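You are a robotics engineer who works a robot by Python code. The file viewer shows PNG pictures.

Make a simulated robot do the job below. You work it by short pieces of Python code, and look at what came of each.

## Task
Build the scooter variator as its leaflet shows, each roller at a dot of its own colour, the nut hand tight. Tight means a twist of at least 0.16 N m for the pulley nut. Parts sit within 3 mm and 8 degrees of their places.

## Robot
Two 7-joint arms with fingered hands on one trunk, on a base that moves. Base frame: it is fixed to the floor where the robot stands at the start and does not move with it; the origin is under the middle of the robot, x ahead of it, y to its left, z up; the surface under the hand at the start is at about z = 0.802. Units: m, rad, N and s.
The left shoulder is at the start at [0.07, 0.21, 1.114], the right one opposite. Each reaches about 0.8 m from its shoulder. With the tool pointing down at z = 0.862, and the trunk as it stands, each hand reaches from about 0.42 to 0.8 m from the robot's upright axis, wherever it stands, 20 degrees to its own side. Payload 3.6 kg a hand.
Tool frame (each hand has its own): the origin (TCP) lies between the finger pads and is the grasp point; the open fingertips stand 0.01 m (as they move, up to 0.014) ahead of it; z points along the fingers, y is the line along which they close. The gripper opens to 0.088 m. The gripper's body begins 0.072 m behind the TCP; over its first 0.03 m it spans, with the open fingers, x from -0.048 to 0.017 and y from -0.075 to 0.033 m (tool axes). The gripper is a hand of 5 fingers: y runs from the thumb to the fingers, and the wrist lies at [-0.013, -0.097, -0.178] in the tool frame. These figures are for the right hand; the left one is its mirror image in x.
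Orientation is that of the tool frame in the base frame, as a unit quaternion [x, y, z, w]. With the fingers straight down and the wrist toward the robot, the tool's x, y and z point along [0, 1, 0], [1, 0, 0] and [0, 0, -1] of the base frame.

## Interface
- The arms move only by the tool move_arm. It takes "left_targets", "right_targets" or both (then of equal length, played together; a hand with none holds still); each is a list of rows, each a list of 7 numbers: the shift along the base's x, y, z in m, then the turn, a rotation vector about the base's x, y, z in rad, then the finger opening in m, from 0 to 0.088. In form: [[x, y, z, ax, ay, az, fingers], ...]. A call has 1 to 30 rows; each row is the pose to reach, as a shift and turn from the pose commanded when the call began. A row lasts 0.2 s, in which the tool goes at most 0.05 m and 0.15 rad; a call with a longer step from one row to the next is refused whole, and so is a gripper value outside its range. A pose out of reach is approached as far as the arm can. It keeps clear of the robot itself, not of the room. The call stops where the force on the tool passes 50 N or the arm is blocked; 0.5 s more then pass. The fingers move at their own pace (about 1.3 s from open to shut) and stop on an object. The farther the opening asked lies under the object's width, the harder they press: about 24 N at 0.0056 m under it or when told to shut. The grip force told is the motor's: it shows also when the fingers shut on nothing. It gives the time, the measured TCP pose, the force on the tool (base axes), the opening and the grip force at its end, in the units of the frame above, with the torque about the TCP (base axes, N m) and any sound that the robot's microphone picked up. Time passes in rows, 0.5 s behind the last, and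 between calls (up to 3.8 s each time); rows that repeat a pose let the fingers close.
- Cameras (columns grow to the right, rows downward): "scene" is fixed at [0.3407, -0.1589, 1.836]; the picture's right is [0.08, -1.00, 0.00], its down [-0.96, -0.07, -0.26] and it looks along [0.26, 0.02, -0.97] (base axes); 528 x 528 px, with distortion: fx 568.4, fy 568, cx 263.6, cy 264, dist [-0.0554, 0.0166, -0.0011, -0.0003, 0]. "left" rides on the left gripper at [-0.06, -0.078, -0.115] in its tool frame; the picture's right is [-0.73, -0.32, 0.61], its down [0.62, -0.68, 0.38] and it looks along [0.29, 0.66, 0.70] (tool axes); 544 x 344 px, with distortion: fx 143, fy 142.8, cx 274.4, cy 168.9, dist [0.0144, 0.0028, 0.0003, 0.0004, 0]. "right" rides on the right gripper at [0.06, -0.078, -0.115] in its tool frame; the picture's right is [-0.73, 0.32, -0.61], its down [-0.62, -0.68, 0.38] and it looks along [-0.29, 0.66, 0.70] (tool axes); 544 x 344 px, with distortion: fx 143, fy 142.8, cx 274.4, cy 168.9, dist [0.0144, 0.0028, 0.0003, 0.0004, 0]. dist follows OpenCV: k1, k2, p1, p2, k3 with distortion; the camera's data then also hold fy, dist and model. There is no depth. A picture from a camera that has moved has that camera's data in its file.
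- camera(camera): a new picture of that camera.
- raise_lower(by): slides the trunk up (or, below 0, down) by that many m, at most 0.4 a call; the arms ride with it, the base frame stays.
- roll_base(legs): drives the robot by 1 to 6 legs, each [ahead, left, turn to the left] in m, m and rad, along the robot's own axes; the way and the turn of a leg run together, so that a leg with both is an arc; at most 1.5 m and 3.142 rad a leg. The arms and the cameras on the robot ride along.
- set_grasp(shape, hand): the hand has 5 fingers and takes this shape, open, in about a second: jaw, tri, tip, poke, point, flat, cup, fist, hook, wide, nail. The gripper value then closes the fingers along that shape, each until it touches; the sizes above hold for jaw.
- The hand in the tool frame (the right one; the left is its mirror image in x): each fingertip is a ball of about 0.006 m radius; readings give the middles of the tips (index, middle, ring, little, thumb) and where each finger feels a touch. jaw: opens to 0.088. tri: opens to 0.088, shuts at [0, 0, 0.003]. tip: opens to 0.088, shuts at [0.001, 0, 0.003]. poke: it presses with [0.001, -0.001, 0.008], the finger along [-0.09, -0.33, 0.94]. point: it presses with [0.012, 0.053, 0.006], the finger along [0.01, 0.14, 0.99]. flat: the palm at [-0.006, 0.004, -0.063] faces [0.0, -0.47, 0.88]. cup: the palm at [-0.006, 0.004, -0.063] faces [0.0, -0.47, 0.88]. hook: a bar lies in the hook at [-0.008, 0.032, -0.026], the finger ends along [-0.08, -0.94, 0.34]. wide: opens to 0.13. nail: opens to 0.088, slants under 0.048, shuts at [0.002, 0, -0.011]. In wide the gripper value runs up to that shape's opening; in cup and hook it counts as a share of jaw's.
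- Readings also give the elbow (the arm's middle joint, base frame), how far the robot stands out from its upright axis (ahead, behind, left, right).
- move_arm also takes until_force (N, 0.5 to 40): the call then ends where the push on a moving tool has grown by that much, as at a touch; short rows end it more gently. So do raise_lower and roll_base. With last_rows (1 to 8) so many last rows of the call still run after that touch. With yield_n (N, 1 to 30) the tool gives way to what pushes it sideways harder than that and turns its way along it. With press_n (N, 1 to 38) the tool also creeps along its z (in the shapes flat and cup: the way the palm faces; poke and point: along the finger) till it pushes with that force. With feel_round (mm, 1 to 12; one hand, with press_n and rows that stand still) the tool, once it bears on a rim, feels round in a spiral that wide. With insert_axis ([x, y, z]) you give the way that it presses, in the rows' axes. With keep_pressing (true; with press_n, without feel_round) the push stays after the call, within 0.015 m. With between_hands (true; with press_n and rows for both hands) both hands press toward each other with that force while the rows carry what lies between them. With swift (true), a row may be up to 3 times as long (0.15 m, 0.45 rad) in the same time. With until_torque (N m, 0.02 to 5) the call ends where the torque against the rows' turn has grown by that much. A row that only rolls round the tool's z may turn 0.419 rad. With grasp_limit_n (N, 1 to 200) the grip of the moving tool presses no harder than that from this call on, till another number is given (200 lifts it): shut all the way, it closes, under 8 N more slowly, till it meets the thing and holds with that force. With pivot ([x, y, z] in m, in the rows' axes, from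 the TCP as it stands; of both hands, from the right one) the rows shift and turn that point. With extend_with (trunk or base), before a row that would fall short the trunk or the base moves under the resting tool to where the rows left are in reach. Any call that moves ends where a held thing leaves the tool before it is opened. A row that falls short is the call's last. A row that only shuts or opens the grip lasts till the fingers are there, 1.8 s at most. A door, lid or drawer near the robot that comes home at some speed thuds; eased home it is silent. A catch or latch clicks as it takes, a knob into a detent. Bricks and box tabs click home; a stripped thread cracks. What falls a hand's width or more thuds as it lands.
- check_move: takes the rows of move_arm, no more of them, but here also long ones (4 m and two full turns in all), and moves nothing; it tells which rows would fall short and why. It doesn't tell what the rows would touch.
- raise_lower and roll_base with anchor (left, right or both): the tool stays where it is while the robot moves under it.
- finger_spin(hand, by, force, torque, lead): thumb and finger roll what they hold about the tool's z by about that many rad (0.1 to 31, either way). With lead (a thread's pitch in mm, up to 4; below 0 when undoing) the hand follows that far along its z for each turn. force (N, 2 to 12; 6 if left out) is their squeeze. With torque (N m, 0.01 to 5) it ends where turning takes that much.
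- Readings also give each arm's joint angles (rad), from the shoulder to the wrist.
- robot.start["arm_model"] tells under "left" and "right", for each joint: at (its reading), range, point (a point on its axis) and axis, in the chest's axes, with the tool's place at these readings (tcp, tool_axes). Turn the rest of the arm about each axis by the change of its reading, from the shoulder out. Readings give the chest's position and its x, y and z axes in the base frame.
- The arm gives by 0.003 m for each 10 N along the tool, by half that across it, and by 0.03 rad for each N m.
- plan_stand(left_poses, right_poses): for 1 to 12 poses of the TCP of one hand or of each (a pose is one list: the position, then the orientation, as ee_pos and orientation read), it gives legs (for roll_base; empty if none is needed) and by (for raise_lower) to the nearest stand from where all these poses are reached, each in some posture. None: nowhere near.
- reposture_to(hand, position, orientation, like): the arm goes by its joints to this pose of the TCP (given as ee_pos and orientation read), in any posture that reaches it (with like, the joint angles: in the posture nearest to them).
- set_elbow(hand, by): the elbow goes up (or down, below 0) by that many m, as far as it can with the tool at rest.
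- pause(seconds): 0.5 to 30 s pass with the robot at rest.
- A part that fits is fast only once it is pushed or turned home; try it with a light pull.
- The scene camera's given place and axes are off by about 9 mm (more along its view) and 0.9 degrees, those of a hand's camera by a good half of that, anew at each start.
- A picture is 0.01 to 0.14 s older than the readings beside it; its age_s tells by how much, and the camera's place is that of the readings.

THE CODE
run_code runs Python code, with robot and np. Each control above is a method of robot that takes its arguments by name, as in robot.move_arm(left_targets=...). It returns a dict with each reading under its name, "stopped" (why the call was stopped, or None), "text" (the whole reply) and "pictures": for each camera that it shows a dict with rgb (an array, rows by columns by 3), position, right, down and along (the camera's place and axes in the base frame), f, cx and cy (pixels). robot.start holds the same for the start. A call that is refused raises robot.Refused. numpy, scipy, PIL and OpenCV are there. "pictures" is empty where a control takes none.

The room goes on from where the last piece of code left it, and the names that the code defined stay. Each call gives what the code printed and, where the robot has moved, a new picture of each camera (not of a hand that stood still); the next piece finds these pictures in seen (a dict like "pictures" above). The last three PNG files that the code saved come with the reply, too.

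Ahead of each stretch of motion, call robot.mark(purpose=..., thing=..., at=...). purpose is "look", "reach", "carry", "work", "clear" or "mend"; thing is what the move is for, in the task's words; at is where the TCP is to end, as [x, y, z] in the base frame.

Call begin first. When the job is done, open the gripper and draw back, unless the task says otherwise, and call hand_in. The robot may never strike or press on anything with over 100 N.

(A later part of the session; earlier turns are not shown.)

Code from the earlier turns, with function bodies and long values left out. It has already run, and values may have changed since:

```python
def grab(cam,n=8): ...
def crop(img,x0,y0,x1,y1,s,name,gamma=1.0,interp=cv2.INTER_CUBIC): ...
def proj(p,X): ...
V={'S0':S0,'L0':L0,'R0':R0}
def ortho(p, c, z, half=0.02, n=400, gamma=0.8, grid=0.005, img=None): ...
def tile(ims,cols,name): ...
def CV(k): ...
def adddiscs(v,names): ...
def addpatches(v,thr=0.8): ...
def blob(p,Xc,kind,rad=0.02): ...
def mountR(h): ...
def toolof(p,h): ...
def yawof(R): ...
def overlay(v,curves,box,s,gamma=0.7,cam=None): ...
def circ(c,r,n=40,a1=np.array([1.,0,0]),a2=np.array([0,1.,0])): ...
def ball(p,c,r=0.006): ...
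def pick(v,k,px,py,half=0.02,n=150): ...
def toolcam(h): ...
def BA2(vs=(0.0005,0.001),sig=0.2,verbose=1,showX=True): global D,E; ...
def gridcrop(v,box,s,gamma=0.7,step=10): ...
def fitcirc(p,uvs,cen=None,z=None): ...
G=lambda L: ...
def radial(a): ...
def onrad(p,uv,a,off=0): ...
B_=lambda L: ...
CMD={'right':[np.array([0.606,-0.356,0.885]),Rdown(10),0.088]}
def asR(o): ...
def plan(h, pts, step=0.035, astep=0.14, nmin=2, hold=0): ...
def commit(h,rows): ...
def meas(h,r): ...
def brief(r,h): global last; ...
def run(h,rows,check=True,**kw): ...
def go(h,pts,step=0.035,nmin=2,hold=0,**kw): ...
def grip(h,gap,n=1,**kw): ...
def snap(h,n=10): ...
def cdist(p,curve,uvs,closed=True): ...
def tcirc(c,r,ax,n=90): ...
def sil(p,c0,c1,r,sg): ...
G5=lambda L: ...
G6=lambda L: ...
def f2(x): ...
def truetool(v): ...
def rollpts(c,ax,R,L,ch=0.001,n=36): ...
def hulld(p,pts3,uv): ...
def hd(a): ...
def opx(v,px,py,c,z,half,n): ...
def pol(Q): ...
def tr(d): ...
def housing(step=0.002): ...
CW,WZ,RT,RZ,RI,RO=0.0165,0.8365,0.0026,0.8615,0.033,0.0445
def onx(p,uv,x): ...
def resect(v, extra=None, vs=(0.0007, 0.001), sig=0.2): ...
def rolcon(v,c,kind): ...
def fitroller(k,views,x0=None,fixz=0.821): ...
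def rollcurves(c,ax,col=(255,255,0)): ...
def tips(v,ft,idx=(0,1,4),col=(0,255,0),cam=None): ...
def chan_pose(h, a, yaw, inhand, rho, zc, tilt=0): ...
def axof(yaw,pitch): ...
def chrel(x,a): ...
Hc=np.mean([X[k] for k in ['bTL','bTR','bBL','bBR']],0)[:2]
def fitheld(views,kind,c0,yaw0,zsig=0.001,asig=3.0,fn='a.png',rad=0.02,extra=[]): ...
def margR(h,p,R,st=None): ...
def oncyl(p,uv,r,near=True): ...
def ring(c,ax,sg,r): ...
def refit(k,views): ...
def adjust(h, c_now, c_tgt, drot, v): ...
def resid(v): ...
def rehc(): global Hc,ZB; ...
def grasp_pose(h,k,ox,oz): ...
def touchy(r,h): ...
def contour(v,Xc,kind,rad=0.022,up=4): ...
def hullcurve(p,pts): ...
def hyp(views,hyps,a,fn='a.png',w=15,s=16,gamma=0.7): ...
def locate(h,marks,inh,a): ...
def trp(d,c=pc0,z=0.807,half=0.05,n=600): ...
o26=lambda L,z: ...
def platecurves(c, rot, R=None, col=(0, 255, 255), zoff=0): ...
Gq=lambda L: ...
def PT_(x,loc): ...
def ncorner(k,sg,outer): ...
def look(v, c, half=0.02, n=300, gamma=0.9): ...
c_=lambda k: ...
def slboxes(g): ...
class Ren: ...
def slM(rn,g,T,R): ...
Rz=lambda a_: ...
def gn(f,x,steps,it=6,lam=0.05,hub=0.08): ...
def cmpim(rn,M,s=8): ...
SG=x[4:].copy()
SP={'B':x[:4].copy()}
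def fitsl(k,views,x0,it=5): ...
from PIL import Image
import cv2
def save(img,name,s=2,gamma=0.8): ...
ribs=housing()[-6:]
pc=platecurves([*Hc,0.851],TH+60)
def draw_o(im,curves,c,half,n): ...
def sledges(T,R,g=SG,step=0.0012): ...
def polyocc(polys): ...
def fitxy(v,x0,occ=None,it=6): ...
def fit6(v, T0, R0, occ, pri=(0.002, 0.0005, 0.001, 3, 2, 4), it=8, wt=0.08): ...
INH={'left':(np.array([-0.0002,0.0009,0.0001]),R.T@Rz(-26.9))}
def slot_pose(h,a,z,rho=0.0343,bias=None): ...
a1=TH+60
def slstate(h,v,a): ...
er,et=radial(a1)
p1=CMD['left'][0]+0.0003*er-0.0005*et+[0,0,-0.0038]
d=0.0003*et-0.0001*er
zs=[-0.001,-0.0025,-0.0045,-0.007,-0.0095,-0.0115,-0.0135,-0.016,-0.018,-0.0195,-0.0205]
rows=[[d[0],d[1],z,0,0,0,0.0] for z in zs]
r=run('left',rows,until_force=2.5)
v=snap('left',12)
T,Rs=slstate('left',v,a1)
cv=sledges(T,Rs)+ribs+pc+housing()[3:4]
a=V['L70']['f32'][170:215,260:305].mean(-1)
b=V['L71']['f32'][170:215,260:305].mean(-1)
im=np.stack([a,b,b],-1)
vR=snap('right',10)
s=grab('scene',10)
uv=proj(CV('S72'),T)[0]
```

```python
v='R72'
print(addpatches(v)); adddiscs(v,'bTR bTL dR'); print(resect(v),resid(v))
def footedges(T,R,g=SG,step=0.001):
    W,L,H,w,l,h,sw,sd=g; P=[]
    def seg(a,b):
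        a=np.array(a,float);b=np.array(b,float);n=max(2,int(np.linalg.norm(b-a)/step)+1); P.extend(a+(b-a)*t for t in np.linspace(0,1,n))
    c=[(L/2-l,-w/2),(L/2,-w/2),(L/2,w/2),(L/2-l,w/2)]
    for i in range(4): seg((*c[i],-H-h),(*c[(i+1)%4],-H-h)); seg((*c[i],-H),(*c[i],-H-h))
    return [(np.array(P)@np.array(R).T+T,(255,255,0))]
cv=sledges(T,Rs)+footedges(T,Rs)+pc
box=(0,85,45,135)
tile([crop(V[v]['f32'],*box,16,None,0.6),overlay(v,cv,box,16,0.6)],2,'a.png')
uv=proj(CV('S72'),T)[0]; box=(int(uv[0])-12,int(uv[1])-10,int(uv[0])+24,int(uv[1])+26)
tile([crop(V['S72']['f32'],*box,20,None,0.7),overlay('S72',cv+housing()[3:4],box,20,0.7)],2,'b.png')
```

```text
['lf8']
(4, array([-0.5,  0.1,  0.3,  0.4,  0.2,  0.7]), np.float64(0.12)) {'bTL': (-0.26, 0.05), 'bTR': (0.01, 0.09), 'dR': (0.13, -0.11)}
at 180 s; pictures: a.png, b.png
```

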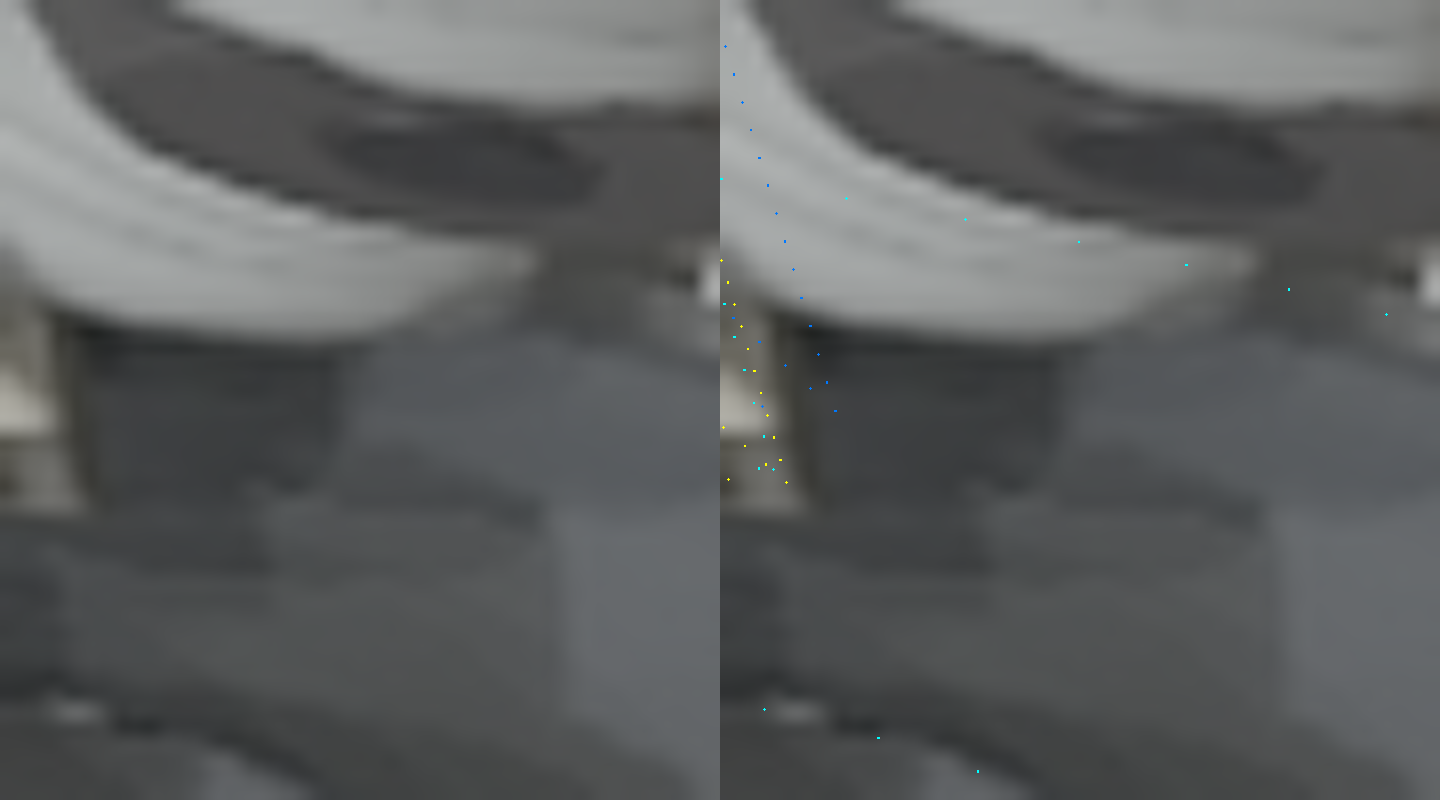

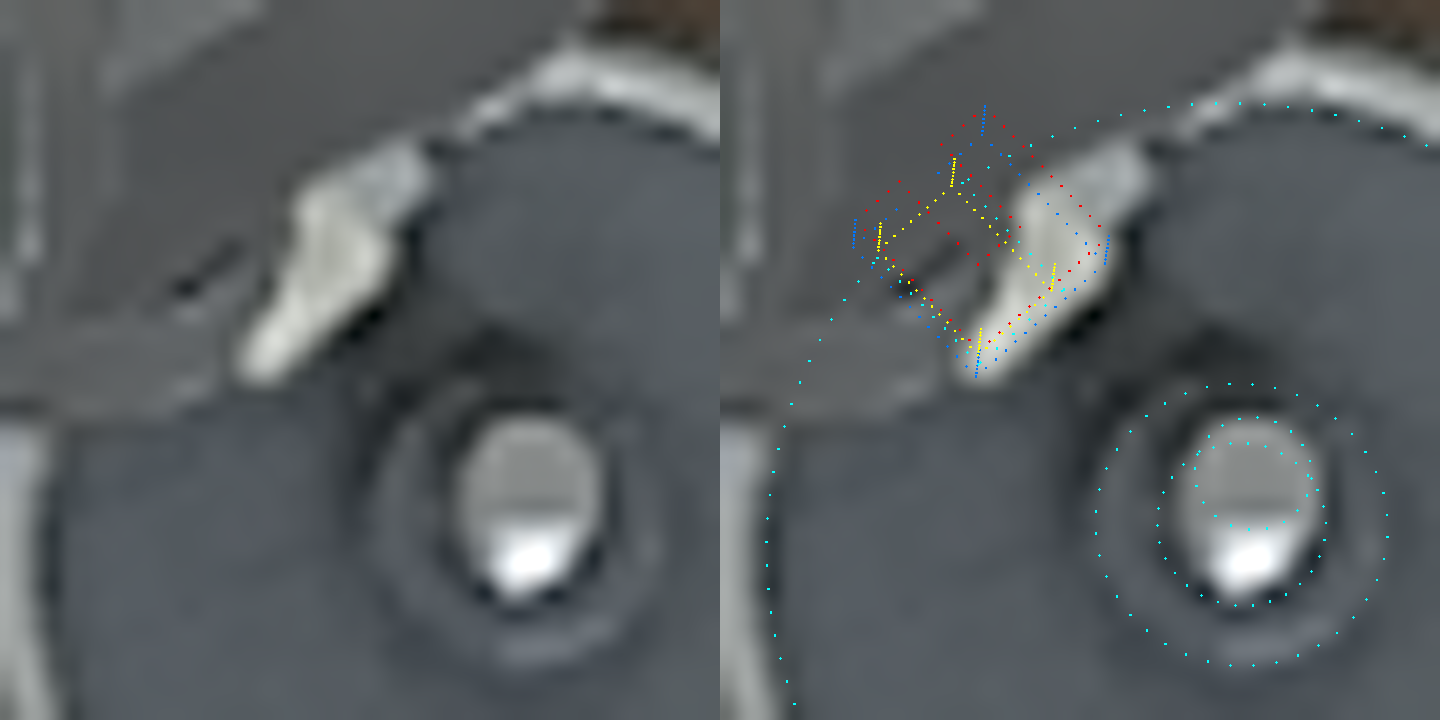

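```python
p=CV('R72'); W,L,H,w,l,h,sw,sd=SG
def P(q): return ((proj(p,T+Rs@np.array(q))[0]-[0,85]+0.5)*16).round(0)
print('head back idx top',P([-L/2,-W/2,0]),'bottom',P([-L/2,-W/2,-H]),'outer bottom',P([L/2,-W/2,-H]))
print('foot back idx top',P([L/2-l,-w/2,-H]),'bottom',P([L/2-l,-w/2,-H-h]),'outer',P([L/2,-w/2,-H-h]))
c=[L/2-l,-w/2,-H-h]
for d_ in np.eye(3): print(d_,P(c+d_*0.001)-P(c))
er,et=radial(a1); O=np.r_[Hc,0.851]
def Q(x): return ((proj(p,x)[0]-[0,85]+0.5)*16).round(0)
print('notch corner',Q(O+0.0283*er-0.00525*et),'outer',Q(O+0.0415*er-0.00525*et))
box=(0,85,45,135)
tile([crop(V['R66']['f32'],*box,16,None,0.6),overlay('R72',pc+ribs,box,16,0.6,),],2,'a.png')
a=V['R72']['f32'][98:122,0:12]
im=cv2.resize((np.clip(a/255,0,1)**0.6*255).astype(np.uint8),None,fx=30,fy=30,interpolation=cv2.INTER_NEAREST); Image.fromarray(im).save('b.png')
```

```text
head back idx top [-70. 243.] bottom [116. 411.] outer bottom [ 6. 47.]
foot back idx top [-111.  330.] bottom [ 67. 483.] outer [-18. 195.]
[1. 0. 0.] [ -6. -22.]
[0. 1. 0.] [-58.  -3.]
[0. 0. 1.] [-19. -17.]
notch corner [ 54. 470.] outer [-33. 180.]
at 180 s; pictures: a.png, b.png
```

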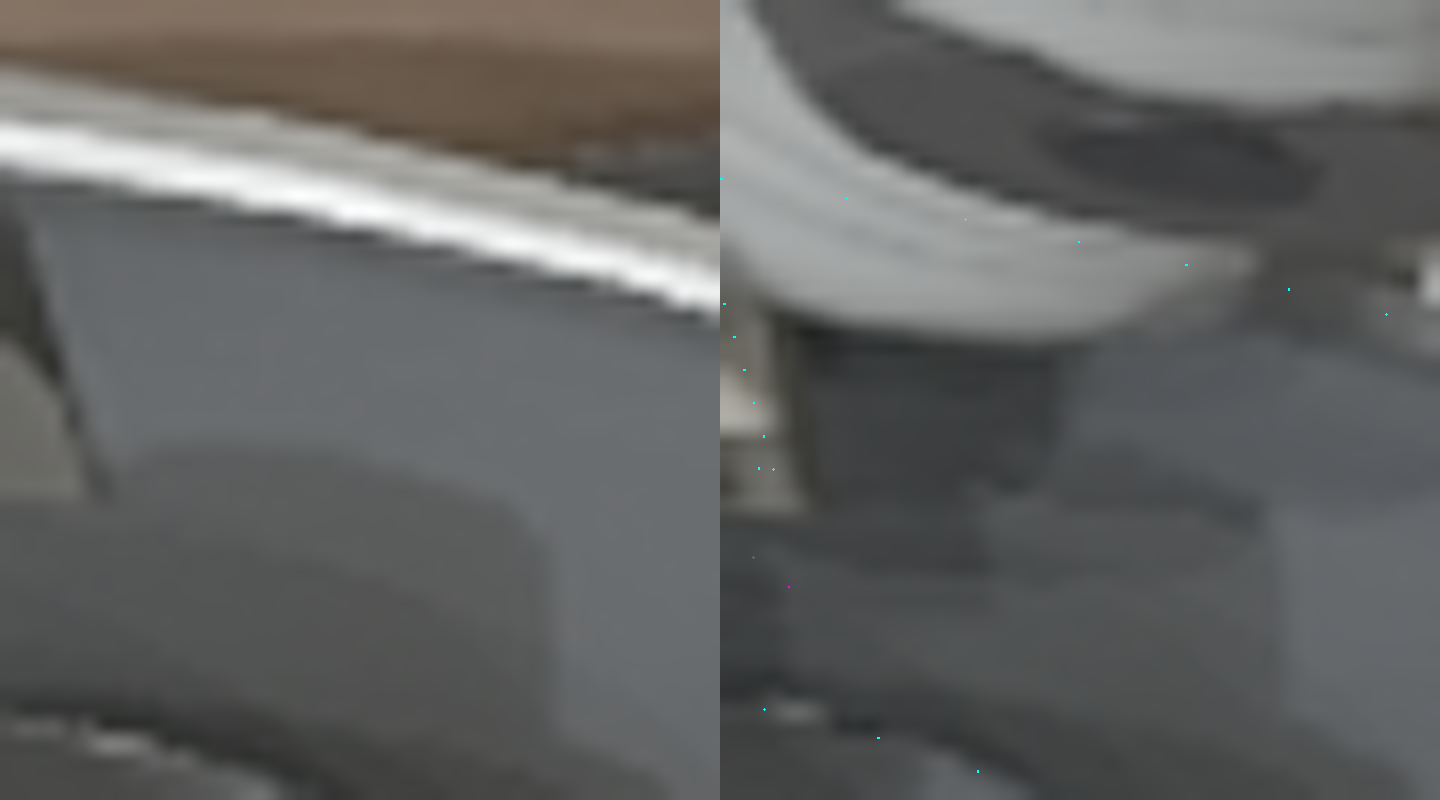

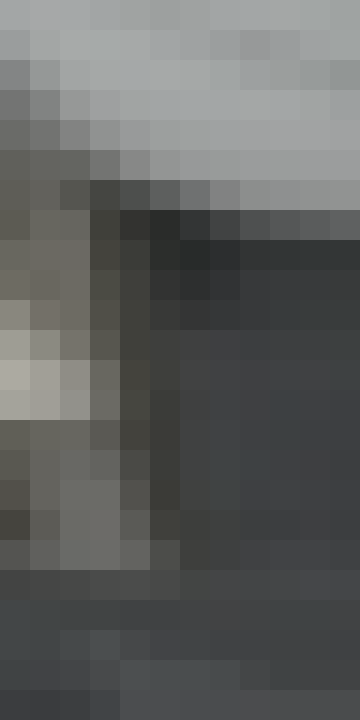

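```python
CMD['left'][0][2]=0.8643
d=-0.0010*et
rows=[[*(d*f)[:2],z,0,0,0,0.0] for f,z in [(0.6,0.0005),(1,0.0004),(1,-0.0005),(1,-0.0015),(1,-0.0027),(1,-0.004),(1,-0.0052),(1,-0.0062),(1,-0.007)]]
pS=CMD['left'][0].copy()
r=run('left',rows,until_force=2.5)
print(r['left_fingertips'])
v=snap('left',10); vR=snap('right',10); print(v,vR)
addpatches(v); adddiscs(v,'bBL bBR dL dF dFL'); print(resect(v))
T,Rs=slstate('left',v,a1)
cv=sledges(T,Rs)+ribs+pc+housing()[3:4]
tile([crop(V[v]['f32'],255,130,365,225,7,None,0.7),overlay(v,cv,(255,130,365,225),7,0.7)],2,'a.png')
tile([crop(V['R72']['f32'],0,85,45,135,16,None,0.6),crop(V[vR]['f32'],0,85,45,135,16,None,0.6)],2,'b.png')
```

```text
t 184.5 stop stopped in row 7 (left hand): the force on the tool changed by as much as was asked; the commanded pose now lies on the row's line, as far along as the tool got | ee [ 0.6227 -0.1729  0.865 ] cam [ 0.6227 -0.1729  0.865 ] cmd [ 0.6239 -0.1744  0.8573] yaw -43.6 z [0.001 0.007] F [-0.8, 1.7, 2.0] T [0.0, -0.04, 0.0] gap 0.0128 grip 6.9
   > left_touch: [[-0.001, 0.0082, 0.0027], -, -, -, [-0.0009, -0.0086, 0.0027]]
   > left joints allow a turn about the tool's z of: [1.222, -1.047]
   > stopped in row 7 (left hand): the force on the tool changed by as much as was asked; the commanded pose now lies on the row's line, as far along as the tool got
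[[-0.0009, 0.0113, 0.0031], [0.0068, -0.003, -0.0485], [0.0213, -0.0034, -0.0557], [0.0308, -0.0041, -0.0588], [-0.0011, -0.012, 0.0026]]
L73 R74
(8, array([ 0.5,  0.3,  0.3, -0.2,  0.3, -0. ]), np.float64(0.19))
top rho 34.46 tan -0.98 z 0.8657 | foot rho 34.42 tan -1.04 z 0.8483 | heading err -0.0
at 197 s; pictures: scene, a.png, b.png
```

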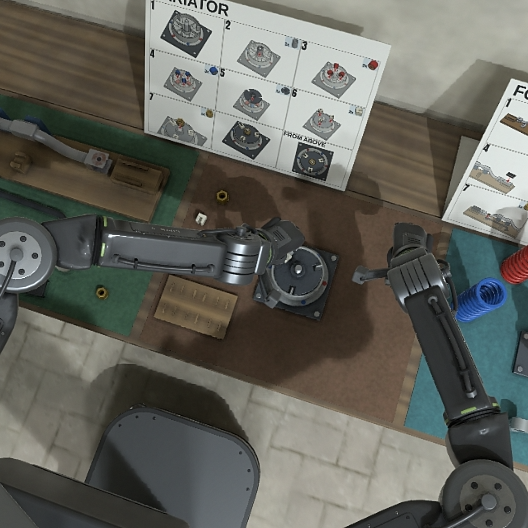

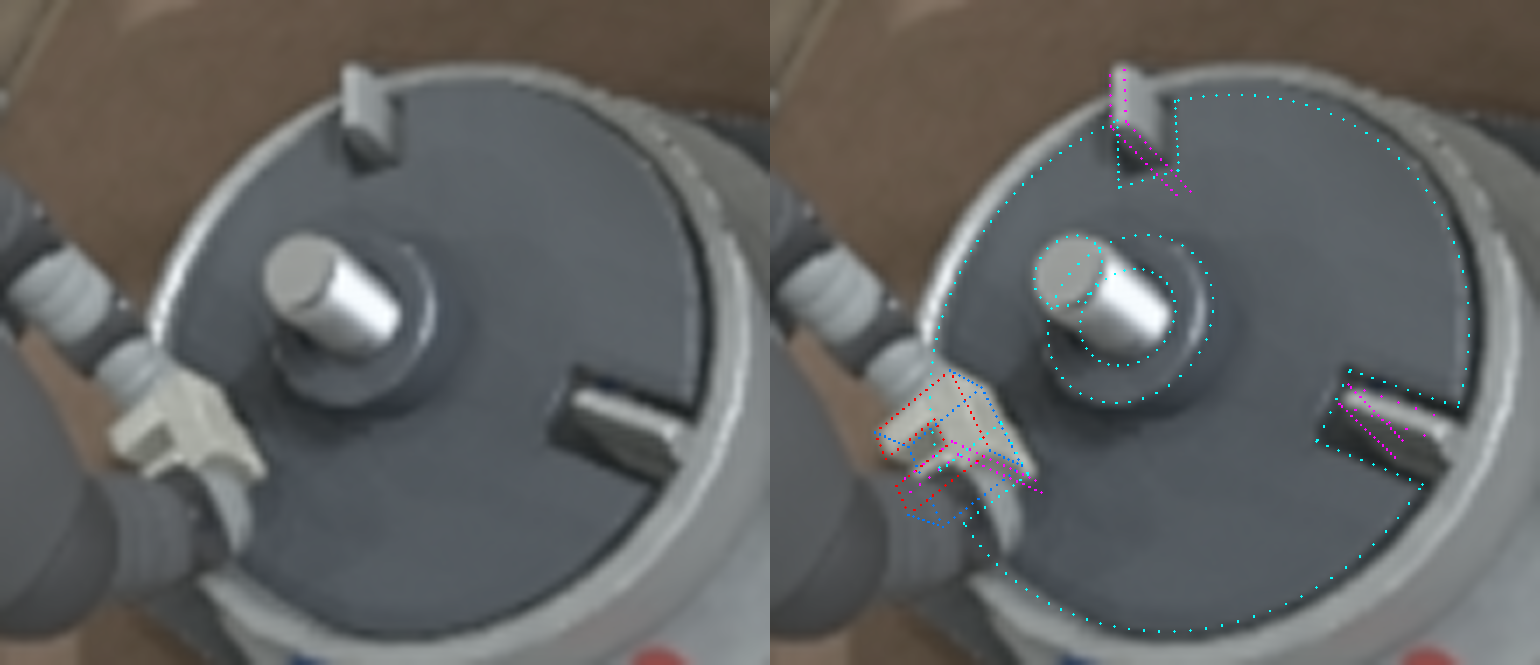

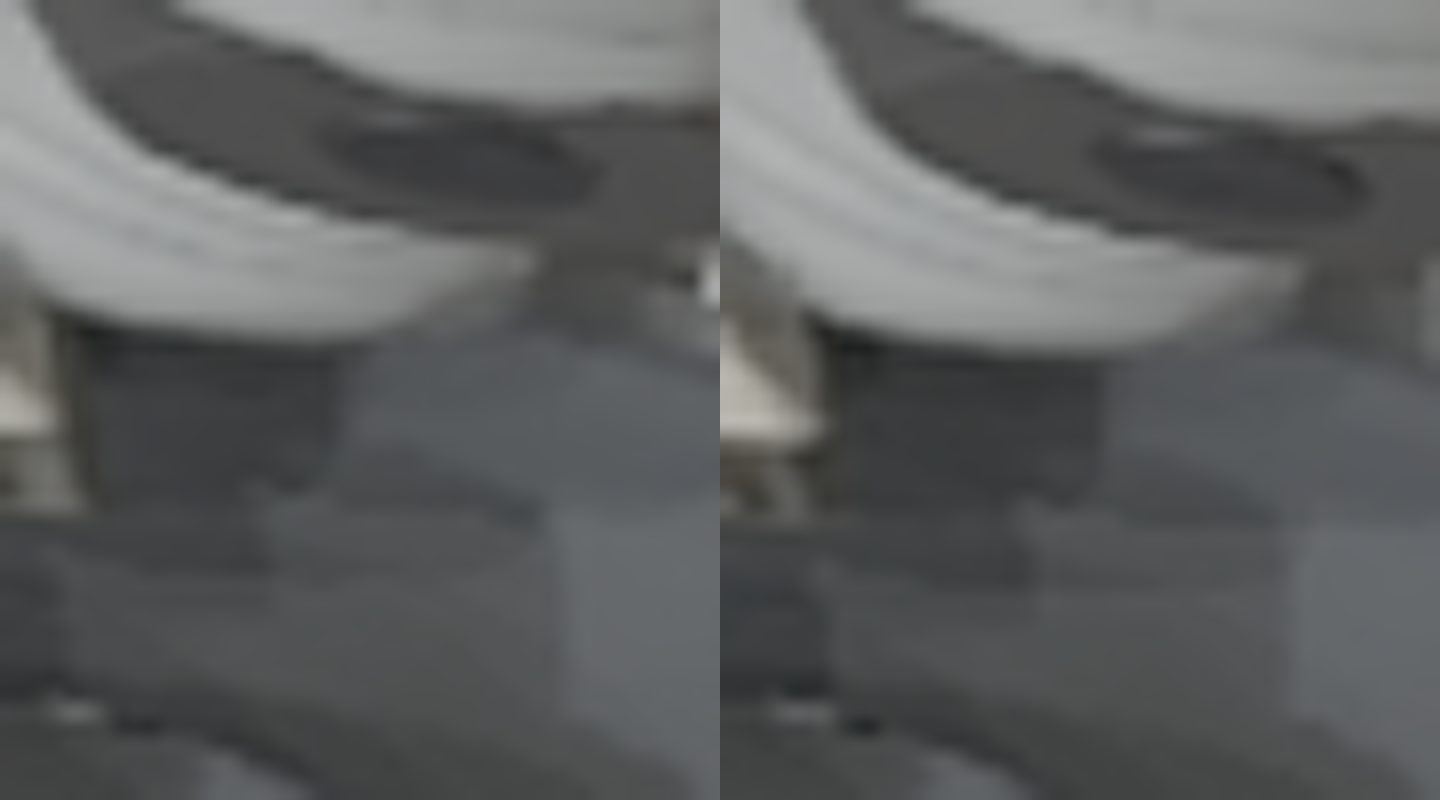

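```python
ims=[gridcrop(q,(68,155,122,192),9,0.7,10) for q in ('R66','R72','R74')]
ims+= [gridcrop(q,(0,100,54,137),9,0.6,10) for q in ('R66','R72','R74')]
tile(ims,3,'a.png')
ims=[]
for q in ('L70','L71','L73'):
    ims.append(ortho(CV(q),Hc,0.851,half=0.05,n=480,gamma=0.7,grid=0))
    draw_o(ims[-1],pc,Hc,0.05,480)
tile(ims,3,'b.png')
```

```text
at 197 s; pictures: a.png, b.png
```

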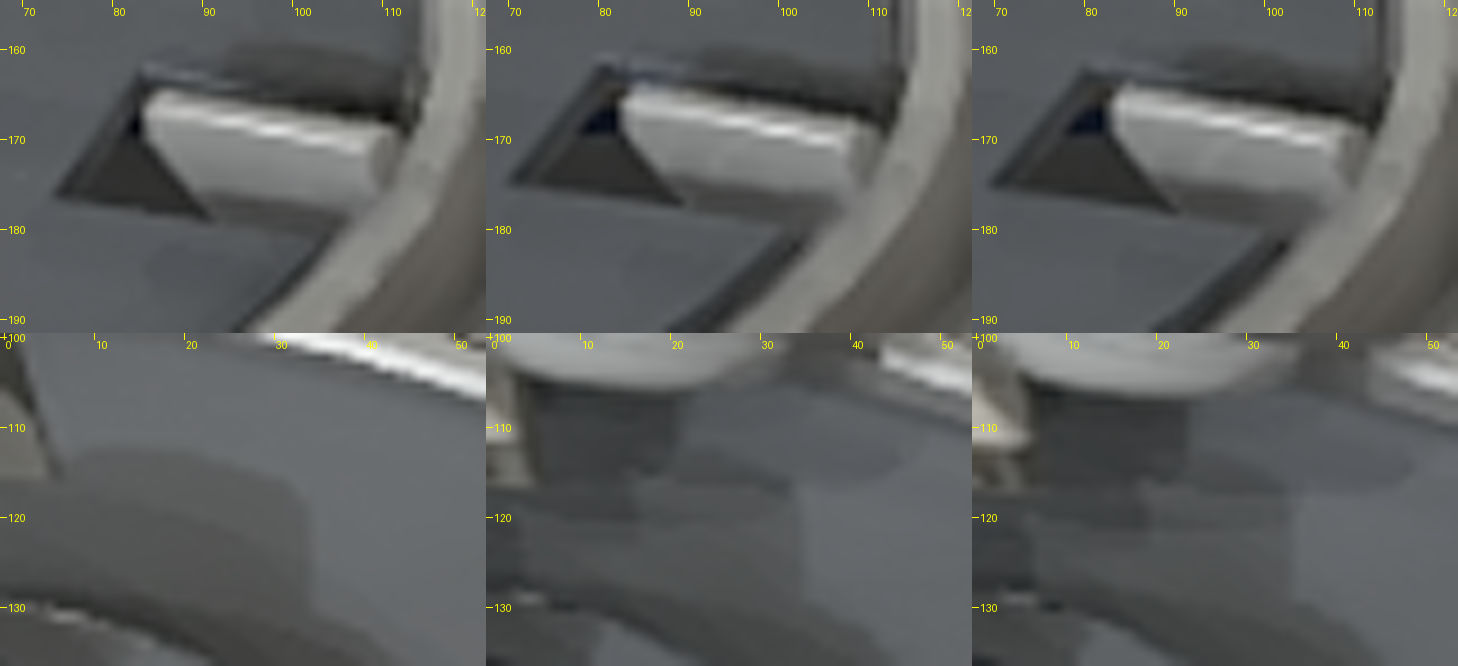

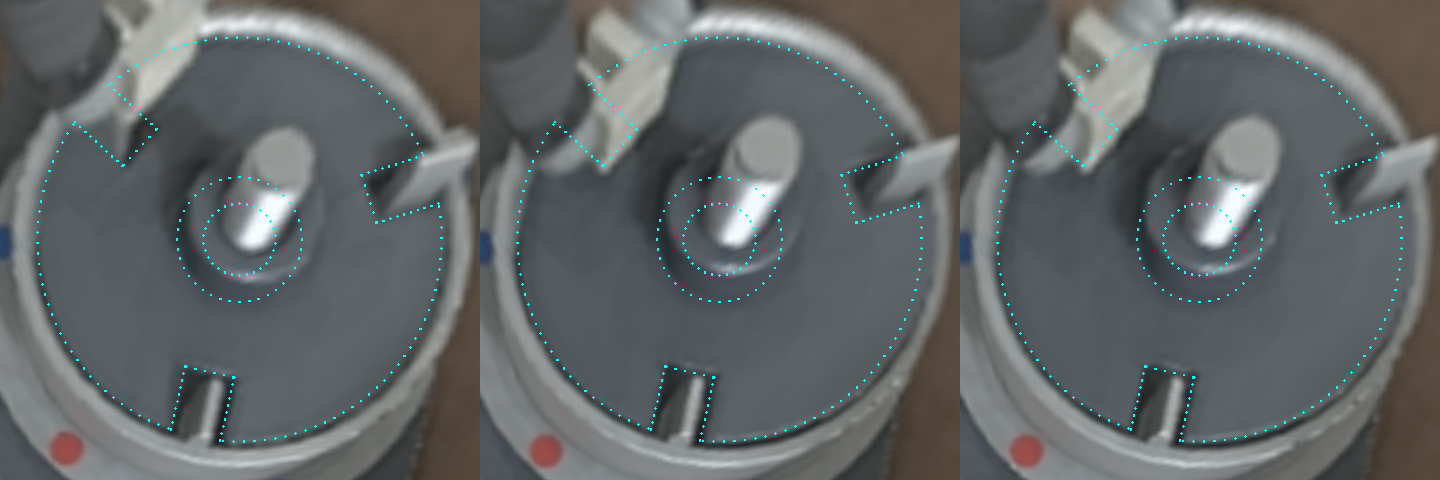

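```python
ims=[]; box=(278,180,300,204)
for q in ('L68','L70','L71','L73'):
    t,R=truetool(q); T_=t+R@INH['left'][0]; R_=R@INH['left'][1]
    ims.append(gridcrop(q,box,16,1.0,5))
for q in ('L68','L70','L71','L73'):
    t,R=truetool(q); T_=t+R@INH['left'][0]; R_=R@INH['left'][1]
    ims.append(overlay(q,sledges(T_,R_)+footedges(T_,R_)+(pc if q!='L68' else []),box,16,1.0))
tile(ims,4,'a.png')
ims=[look(q,np.r_[SP['A'][:2],0.812],0.016,260) for q in ('L65','L67','L68','L69','L71','L73')]+[look(q,np.r_[SP['C'][:2],0.812],0.016,260) for q in ('R66','R74','L69')]
tile(ims,5,'b.png')
print(RT,RI,RO,RZ,WZ)
```

```text
0.0026 0.033 0.0445 0.8615 0.8365
at 197 s; pictures: a.png, b.png
```

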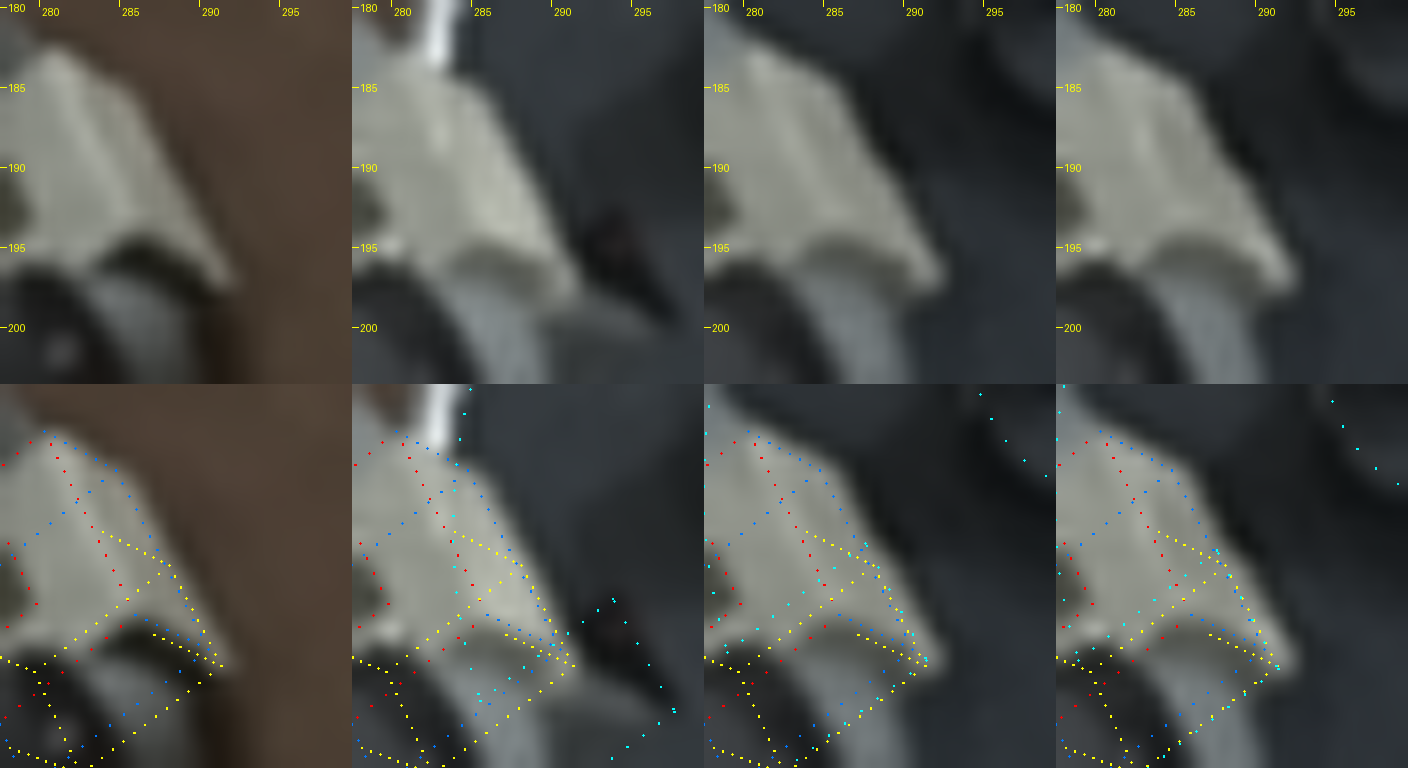

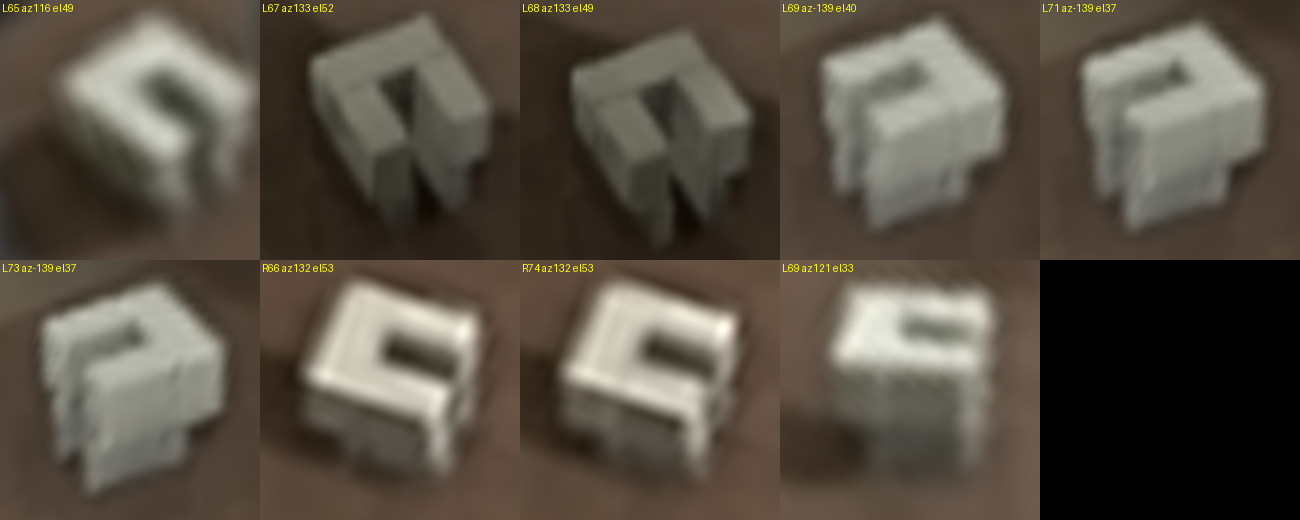

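```python
CMD['left'][0][2]=0.8637
d=0.0013*er+0.0007*et
rows=[[*(d*f)[:2],z,0,0,0,0.0] for f,z in [(0.1,0.0022),(0.8,0.0028),(1,0.0022),(1,0.001),(1,-0.0002),(1,-0.0014),(1,-0.0026),(1,-0.0038),(1,-0.005),(1,-0.006)]]
pS=CMD['left'][0].copy()
robot.mark(purpose='mend',thing='slider',at=[float(q) for q in pS+d+[0,0,-0.005]])
r=run('left',rows,until_force=3)
print(r['left_fingertips'])
v=snap('left',10); vR=snap('right',10); print(v,vR)
addpatches(v); adddiscs(v,'bBL bBR dL dF dFL'); print(resect(v))
T,Rs=slstate('left',v,a1)
cv=sledges(T,Rs)+ribs+pc+housing()[3:4]
tile([crop(V[v]['f32'],255,130,365,225,7,None,0.7),overlay(v,cv,(255,130,365,225),7,0.7)],2,'a.png')
ims=[gridcrop(q,(68,155,122,192),9,0.7,10) for q in ('R66','R74',vR)]
ims+= [gridcrop(q,(0,100,54,137),9,0.6,10) for q in ('R66','R74',vR)]
tile(ims,3,'b.png')
```

```text
t 201.1 stop None | ee [ 0.6229 -0.1725  0.8592] cam [ 0.6229 -0.1725  0.8592] cmd [ 0.6242 -0.173   0.8577] yaw -43.6 z [0.001 0.007] F [0.2, 0.9, -0.2] T [0.01, 0.0, 0.02] gap 0.0128 grip 6.7
   > left_touch: [[-0.001, 0.0079, 0.0023], -, -, -, [-0.0022, -0.0087, 0.0037]]
   > left joints allow a turn about the tool's z of: [1.222, -1.047]
[[-0.0009, 0.0113, 0.0031], [0.0068, -0.003, -0.0485], [0.0213, -0.0034, -0.0557], [0.0308, -0.0041, -0.0588], [-0.0029, -0.0119, 0.0021]]
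L75 R76
(8, array([ 1.3,  0.8,  0.4, -0.3, -0.3,  0.4]), np.float64(0.16))
top rho 35.21 tan -0.46 z 0.8596 | foot rho 35.19 tan -0.52 z 0.8422 | heading err -0.0
at 214 s; pictures: scene, left, a.png, b.png
```

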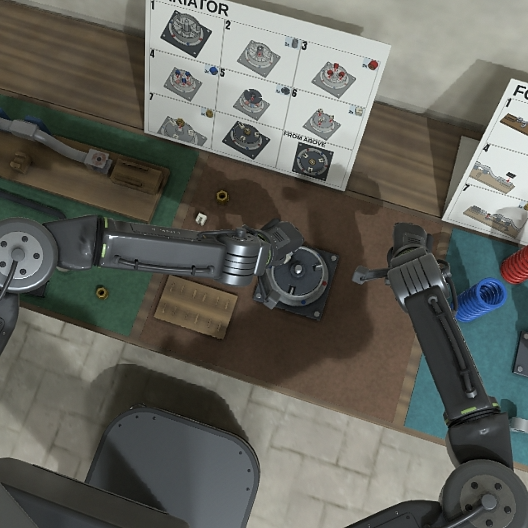

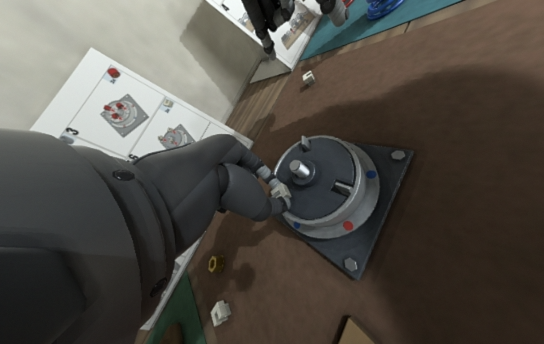

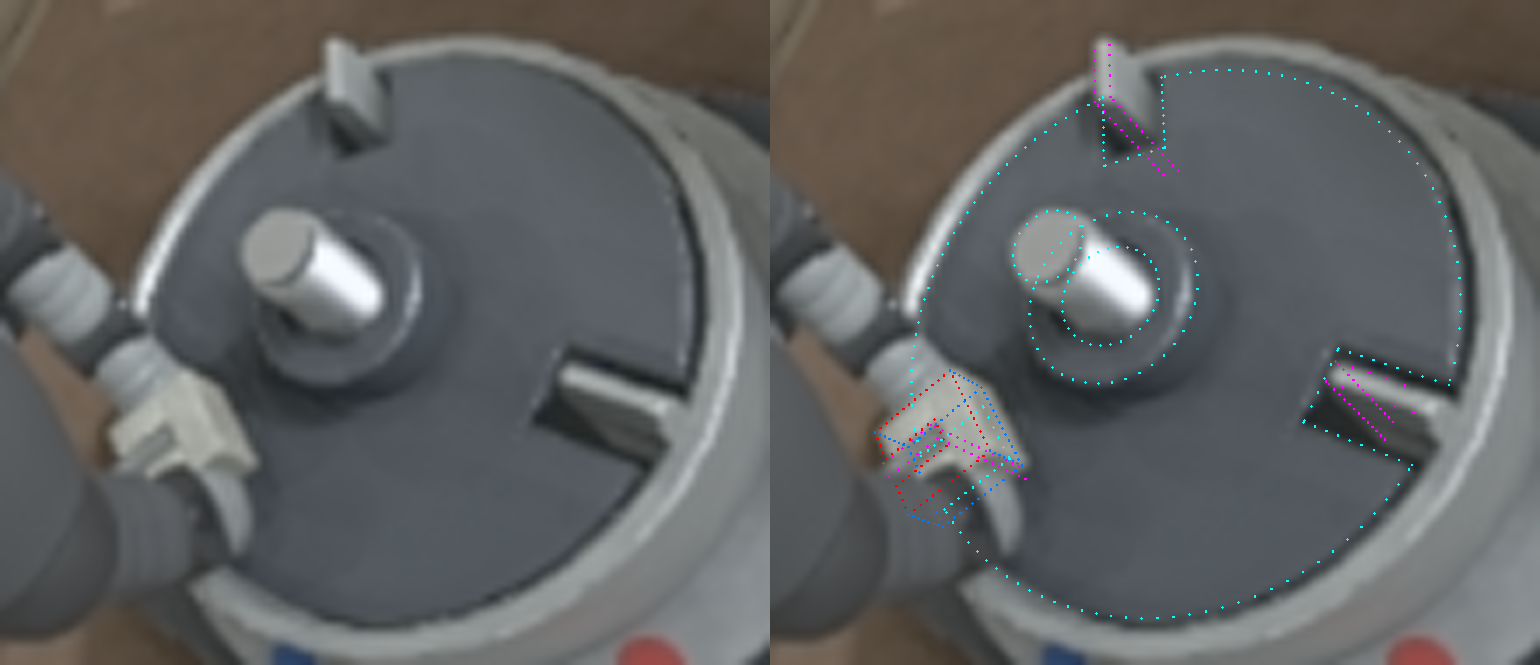

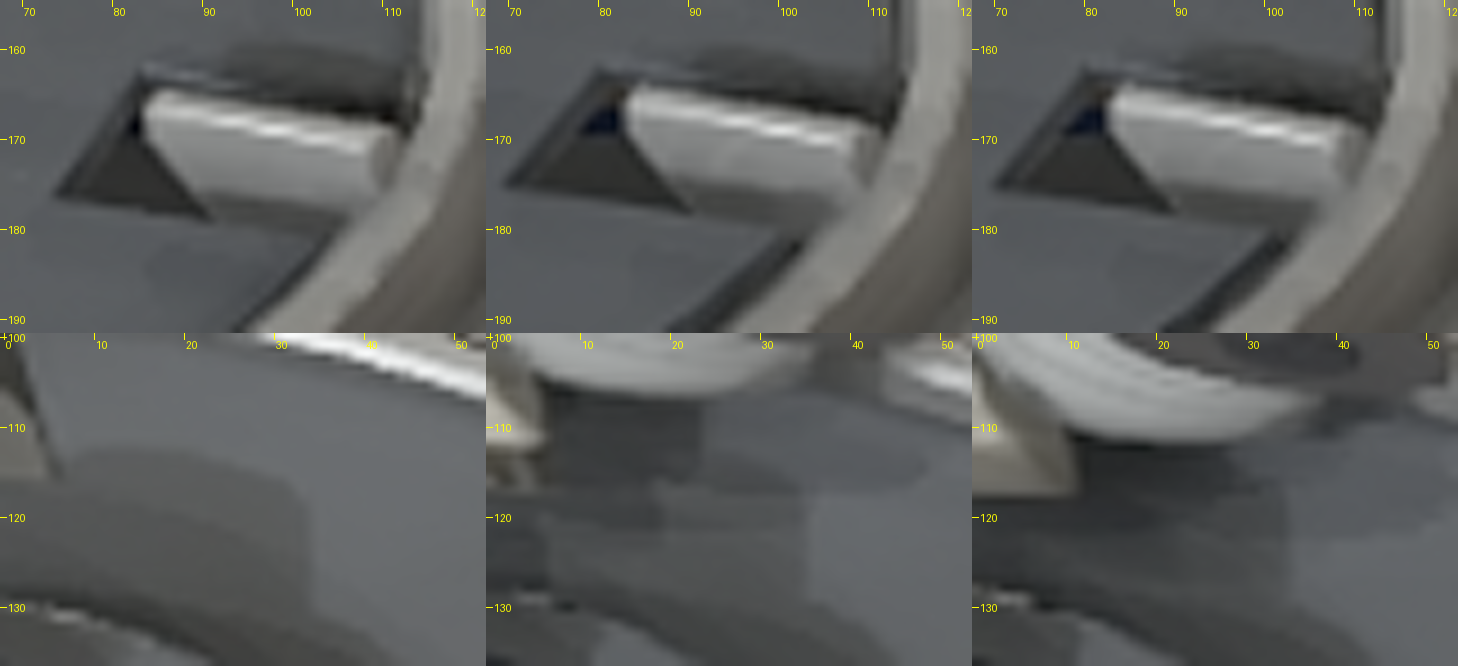

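```python
v='R76'; addpatches(v); adddiscs(v,'bTR bTL dR'); print(resect(v),resid(v))
v='R74'; addpatches(v); adddiscs(v,'bTR bTL dR'); print(resect(v),resid(v))
tile([gridcrop(q,(0,85,140,275),5,0.7,10) for q in ('R66','R76')],2,'a.png')
ims=[]
for q in ('L70','L75'):
    ims.append(ortho(CV(q),Hc,0.851,half=0.05,n=720,gamma=0.7,grid=0))
    draw_o(ims[-1],pc[:1],Hc,0.05,720)
tile(ims,2,'b.png')
V['S76']=grab('scene',10)
uv=proj(CV('S71'),np.r_[Hc,0.851])[0]; box=(int(uv[0])-35,int(uv[1])-35,int(uv[0])+35,int(uv[1])+35)
tile([crop(V[q]['f32'],*box,10,None,0.7) for q in ('S71','S76')],2,'c.png')
```

```text
(4, array([-0.5,  0.1,  0.5,  0.5,  0.2,  0.2]), np.float64(0.09)) {'bTL': (-0.08, -0.14), 'bTR': (-0.02, 0.15), 'dR': (0.1, -0.01)}
(4, array([-0.5,  0. ,  0.5,  0.6,  0.3,  0.9]), np.float64(0.27)) {'bTL': (-0.7, 0.0), 'bTR': (0.04, 0.11), 'dR': (0.21, -0.13)}
at 222 s; pictures: a.png, b.png, c.png
```

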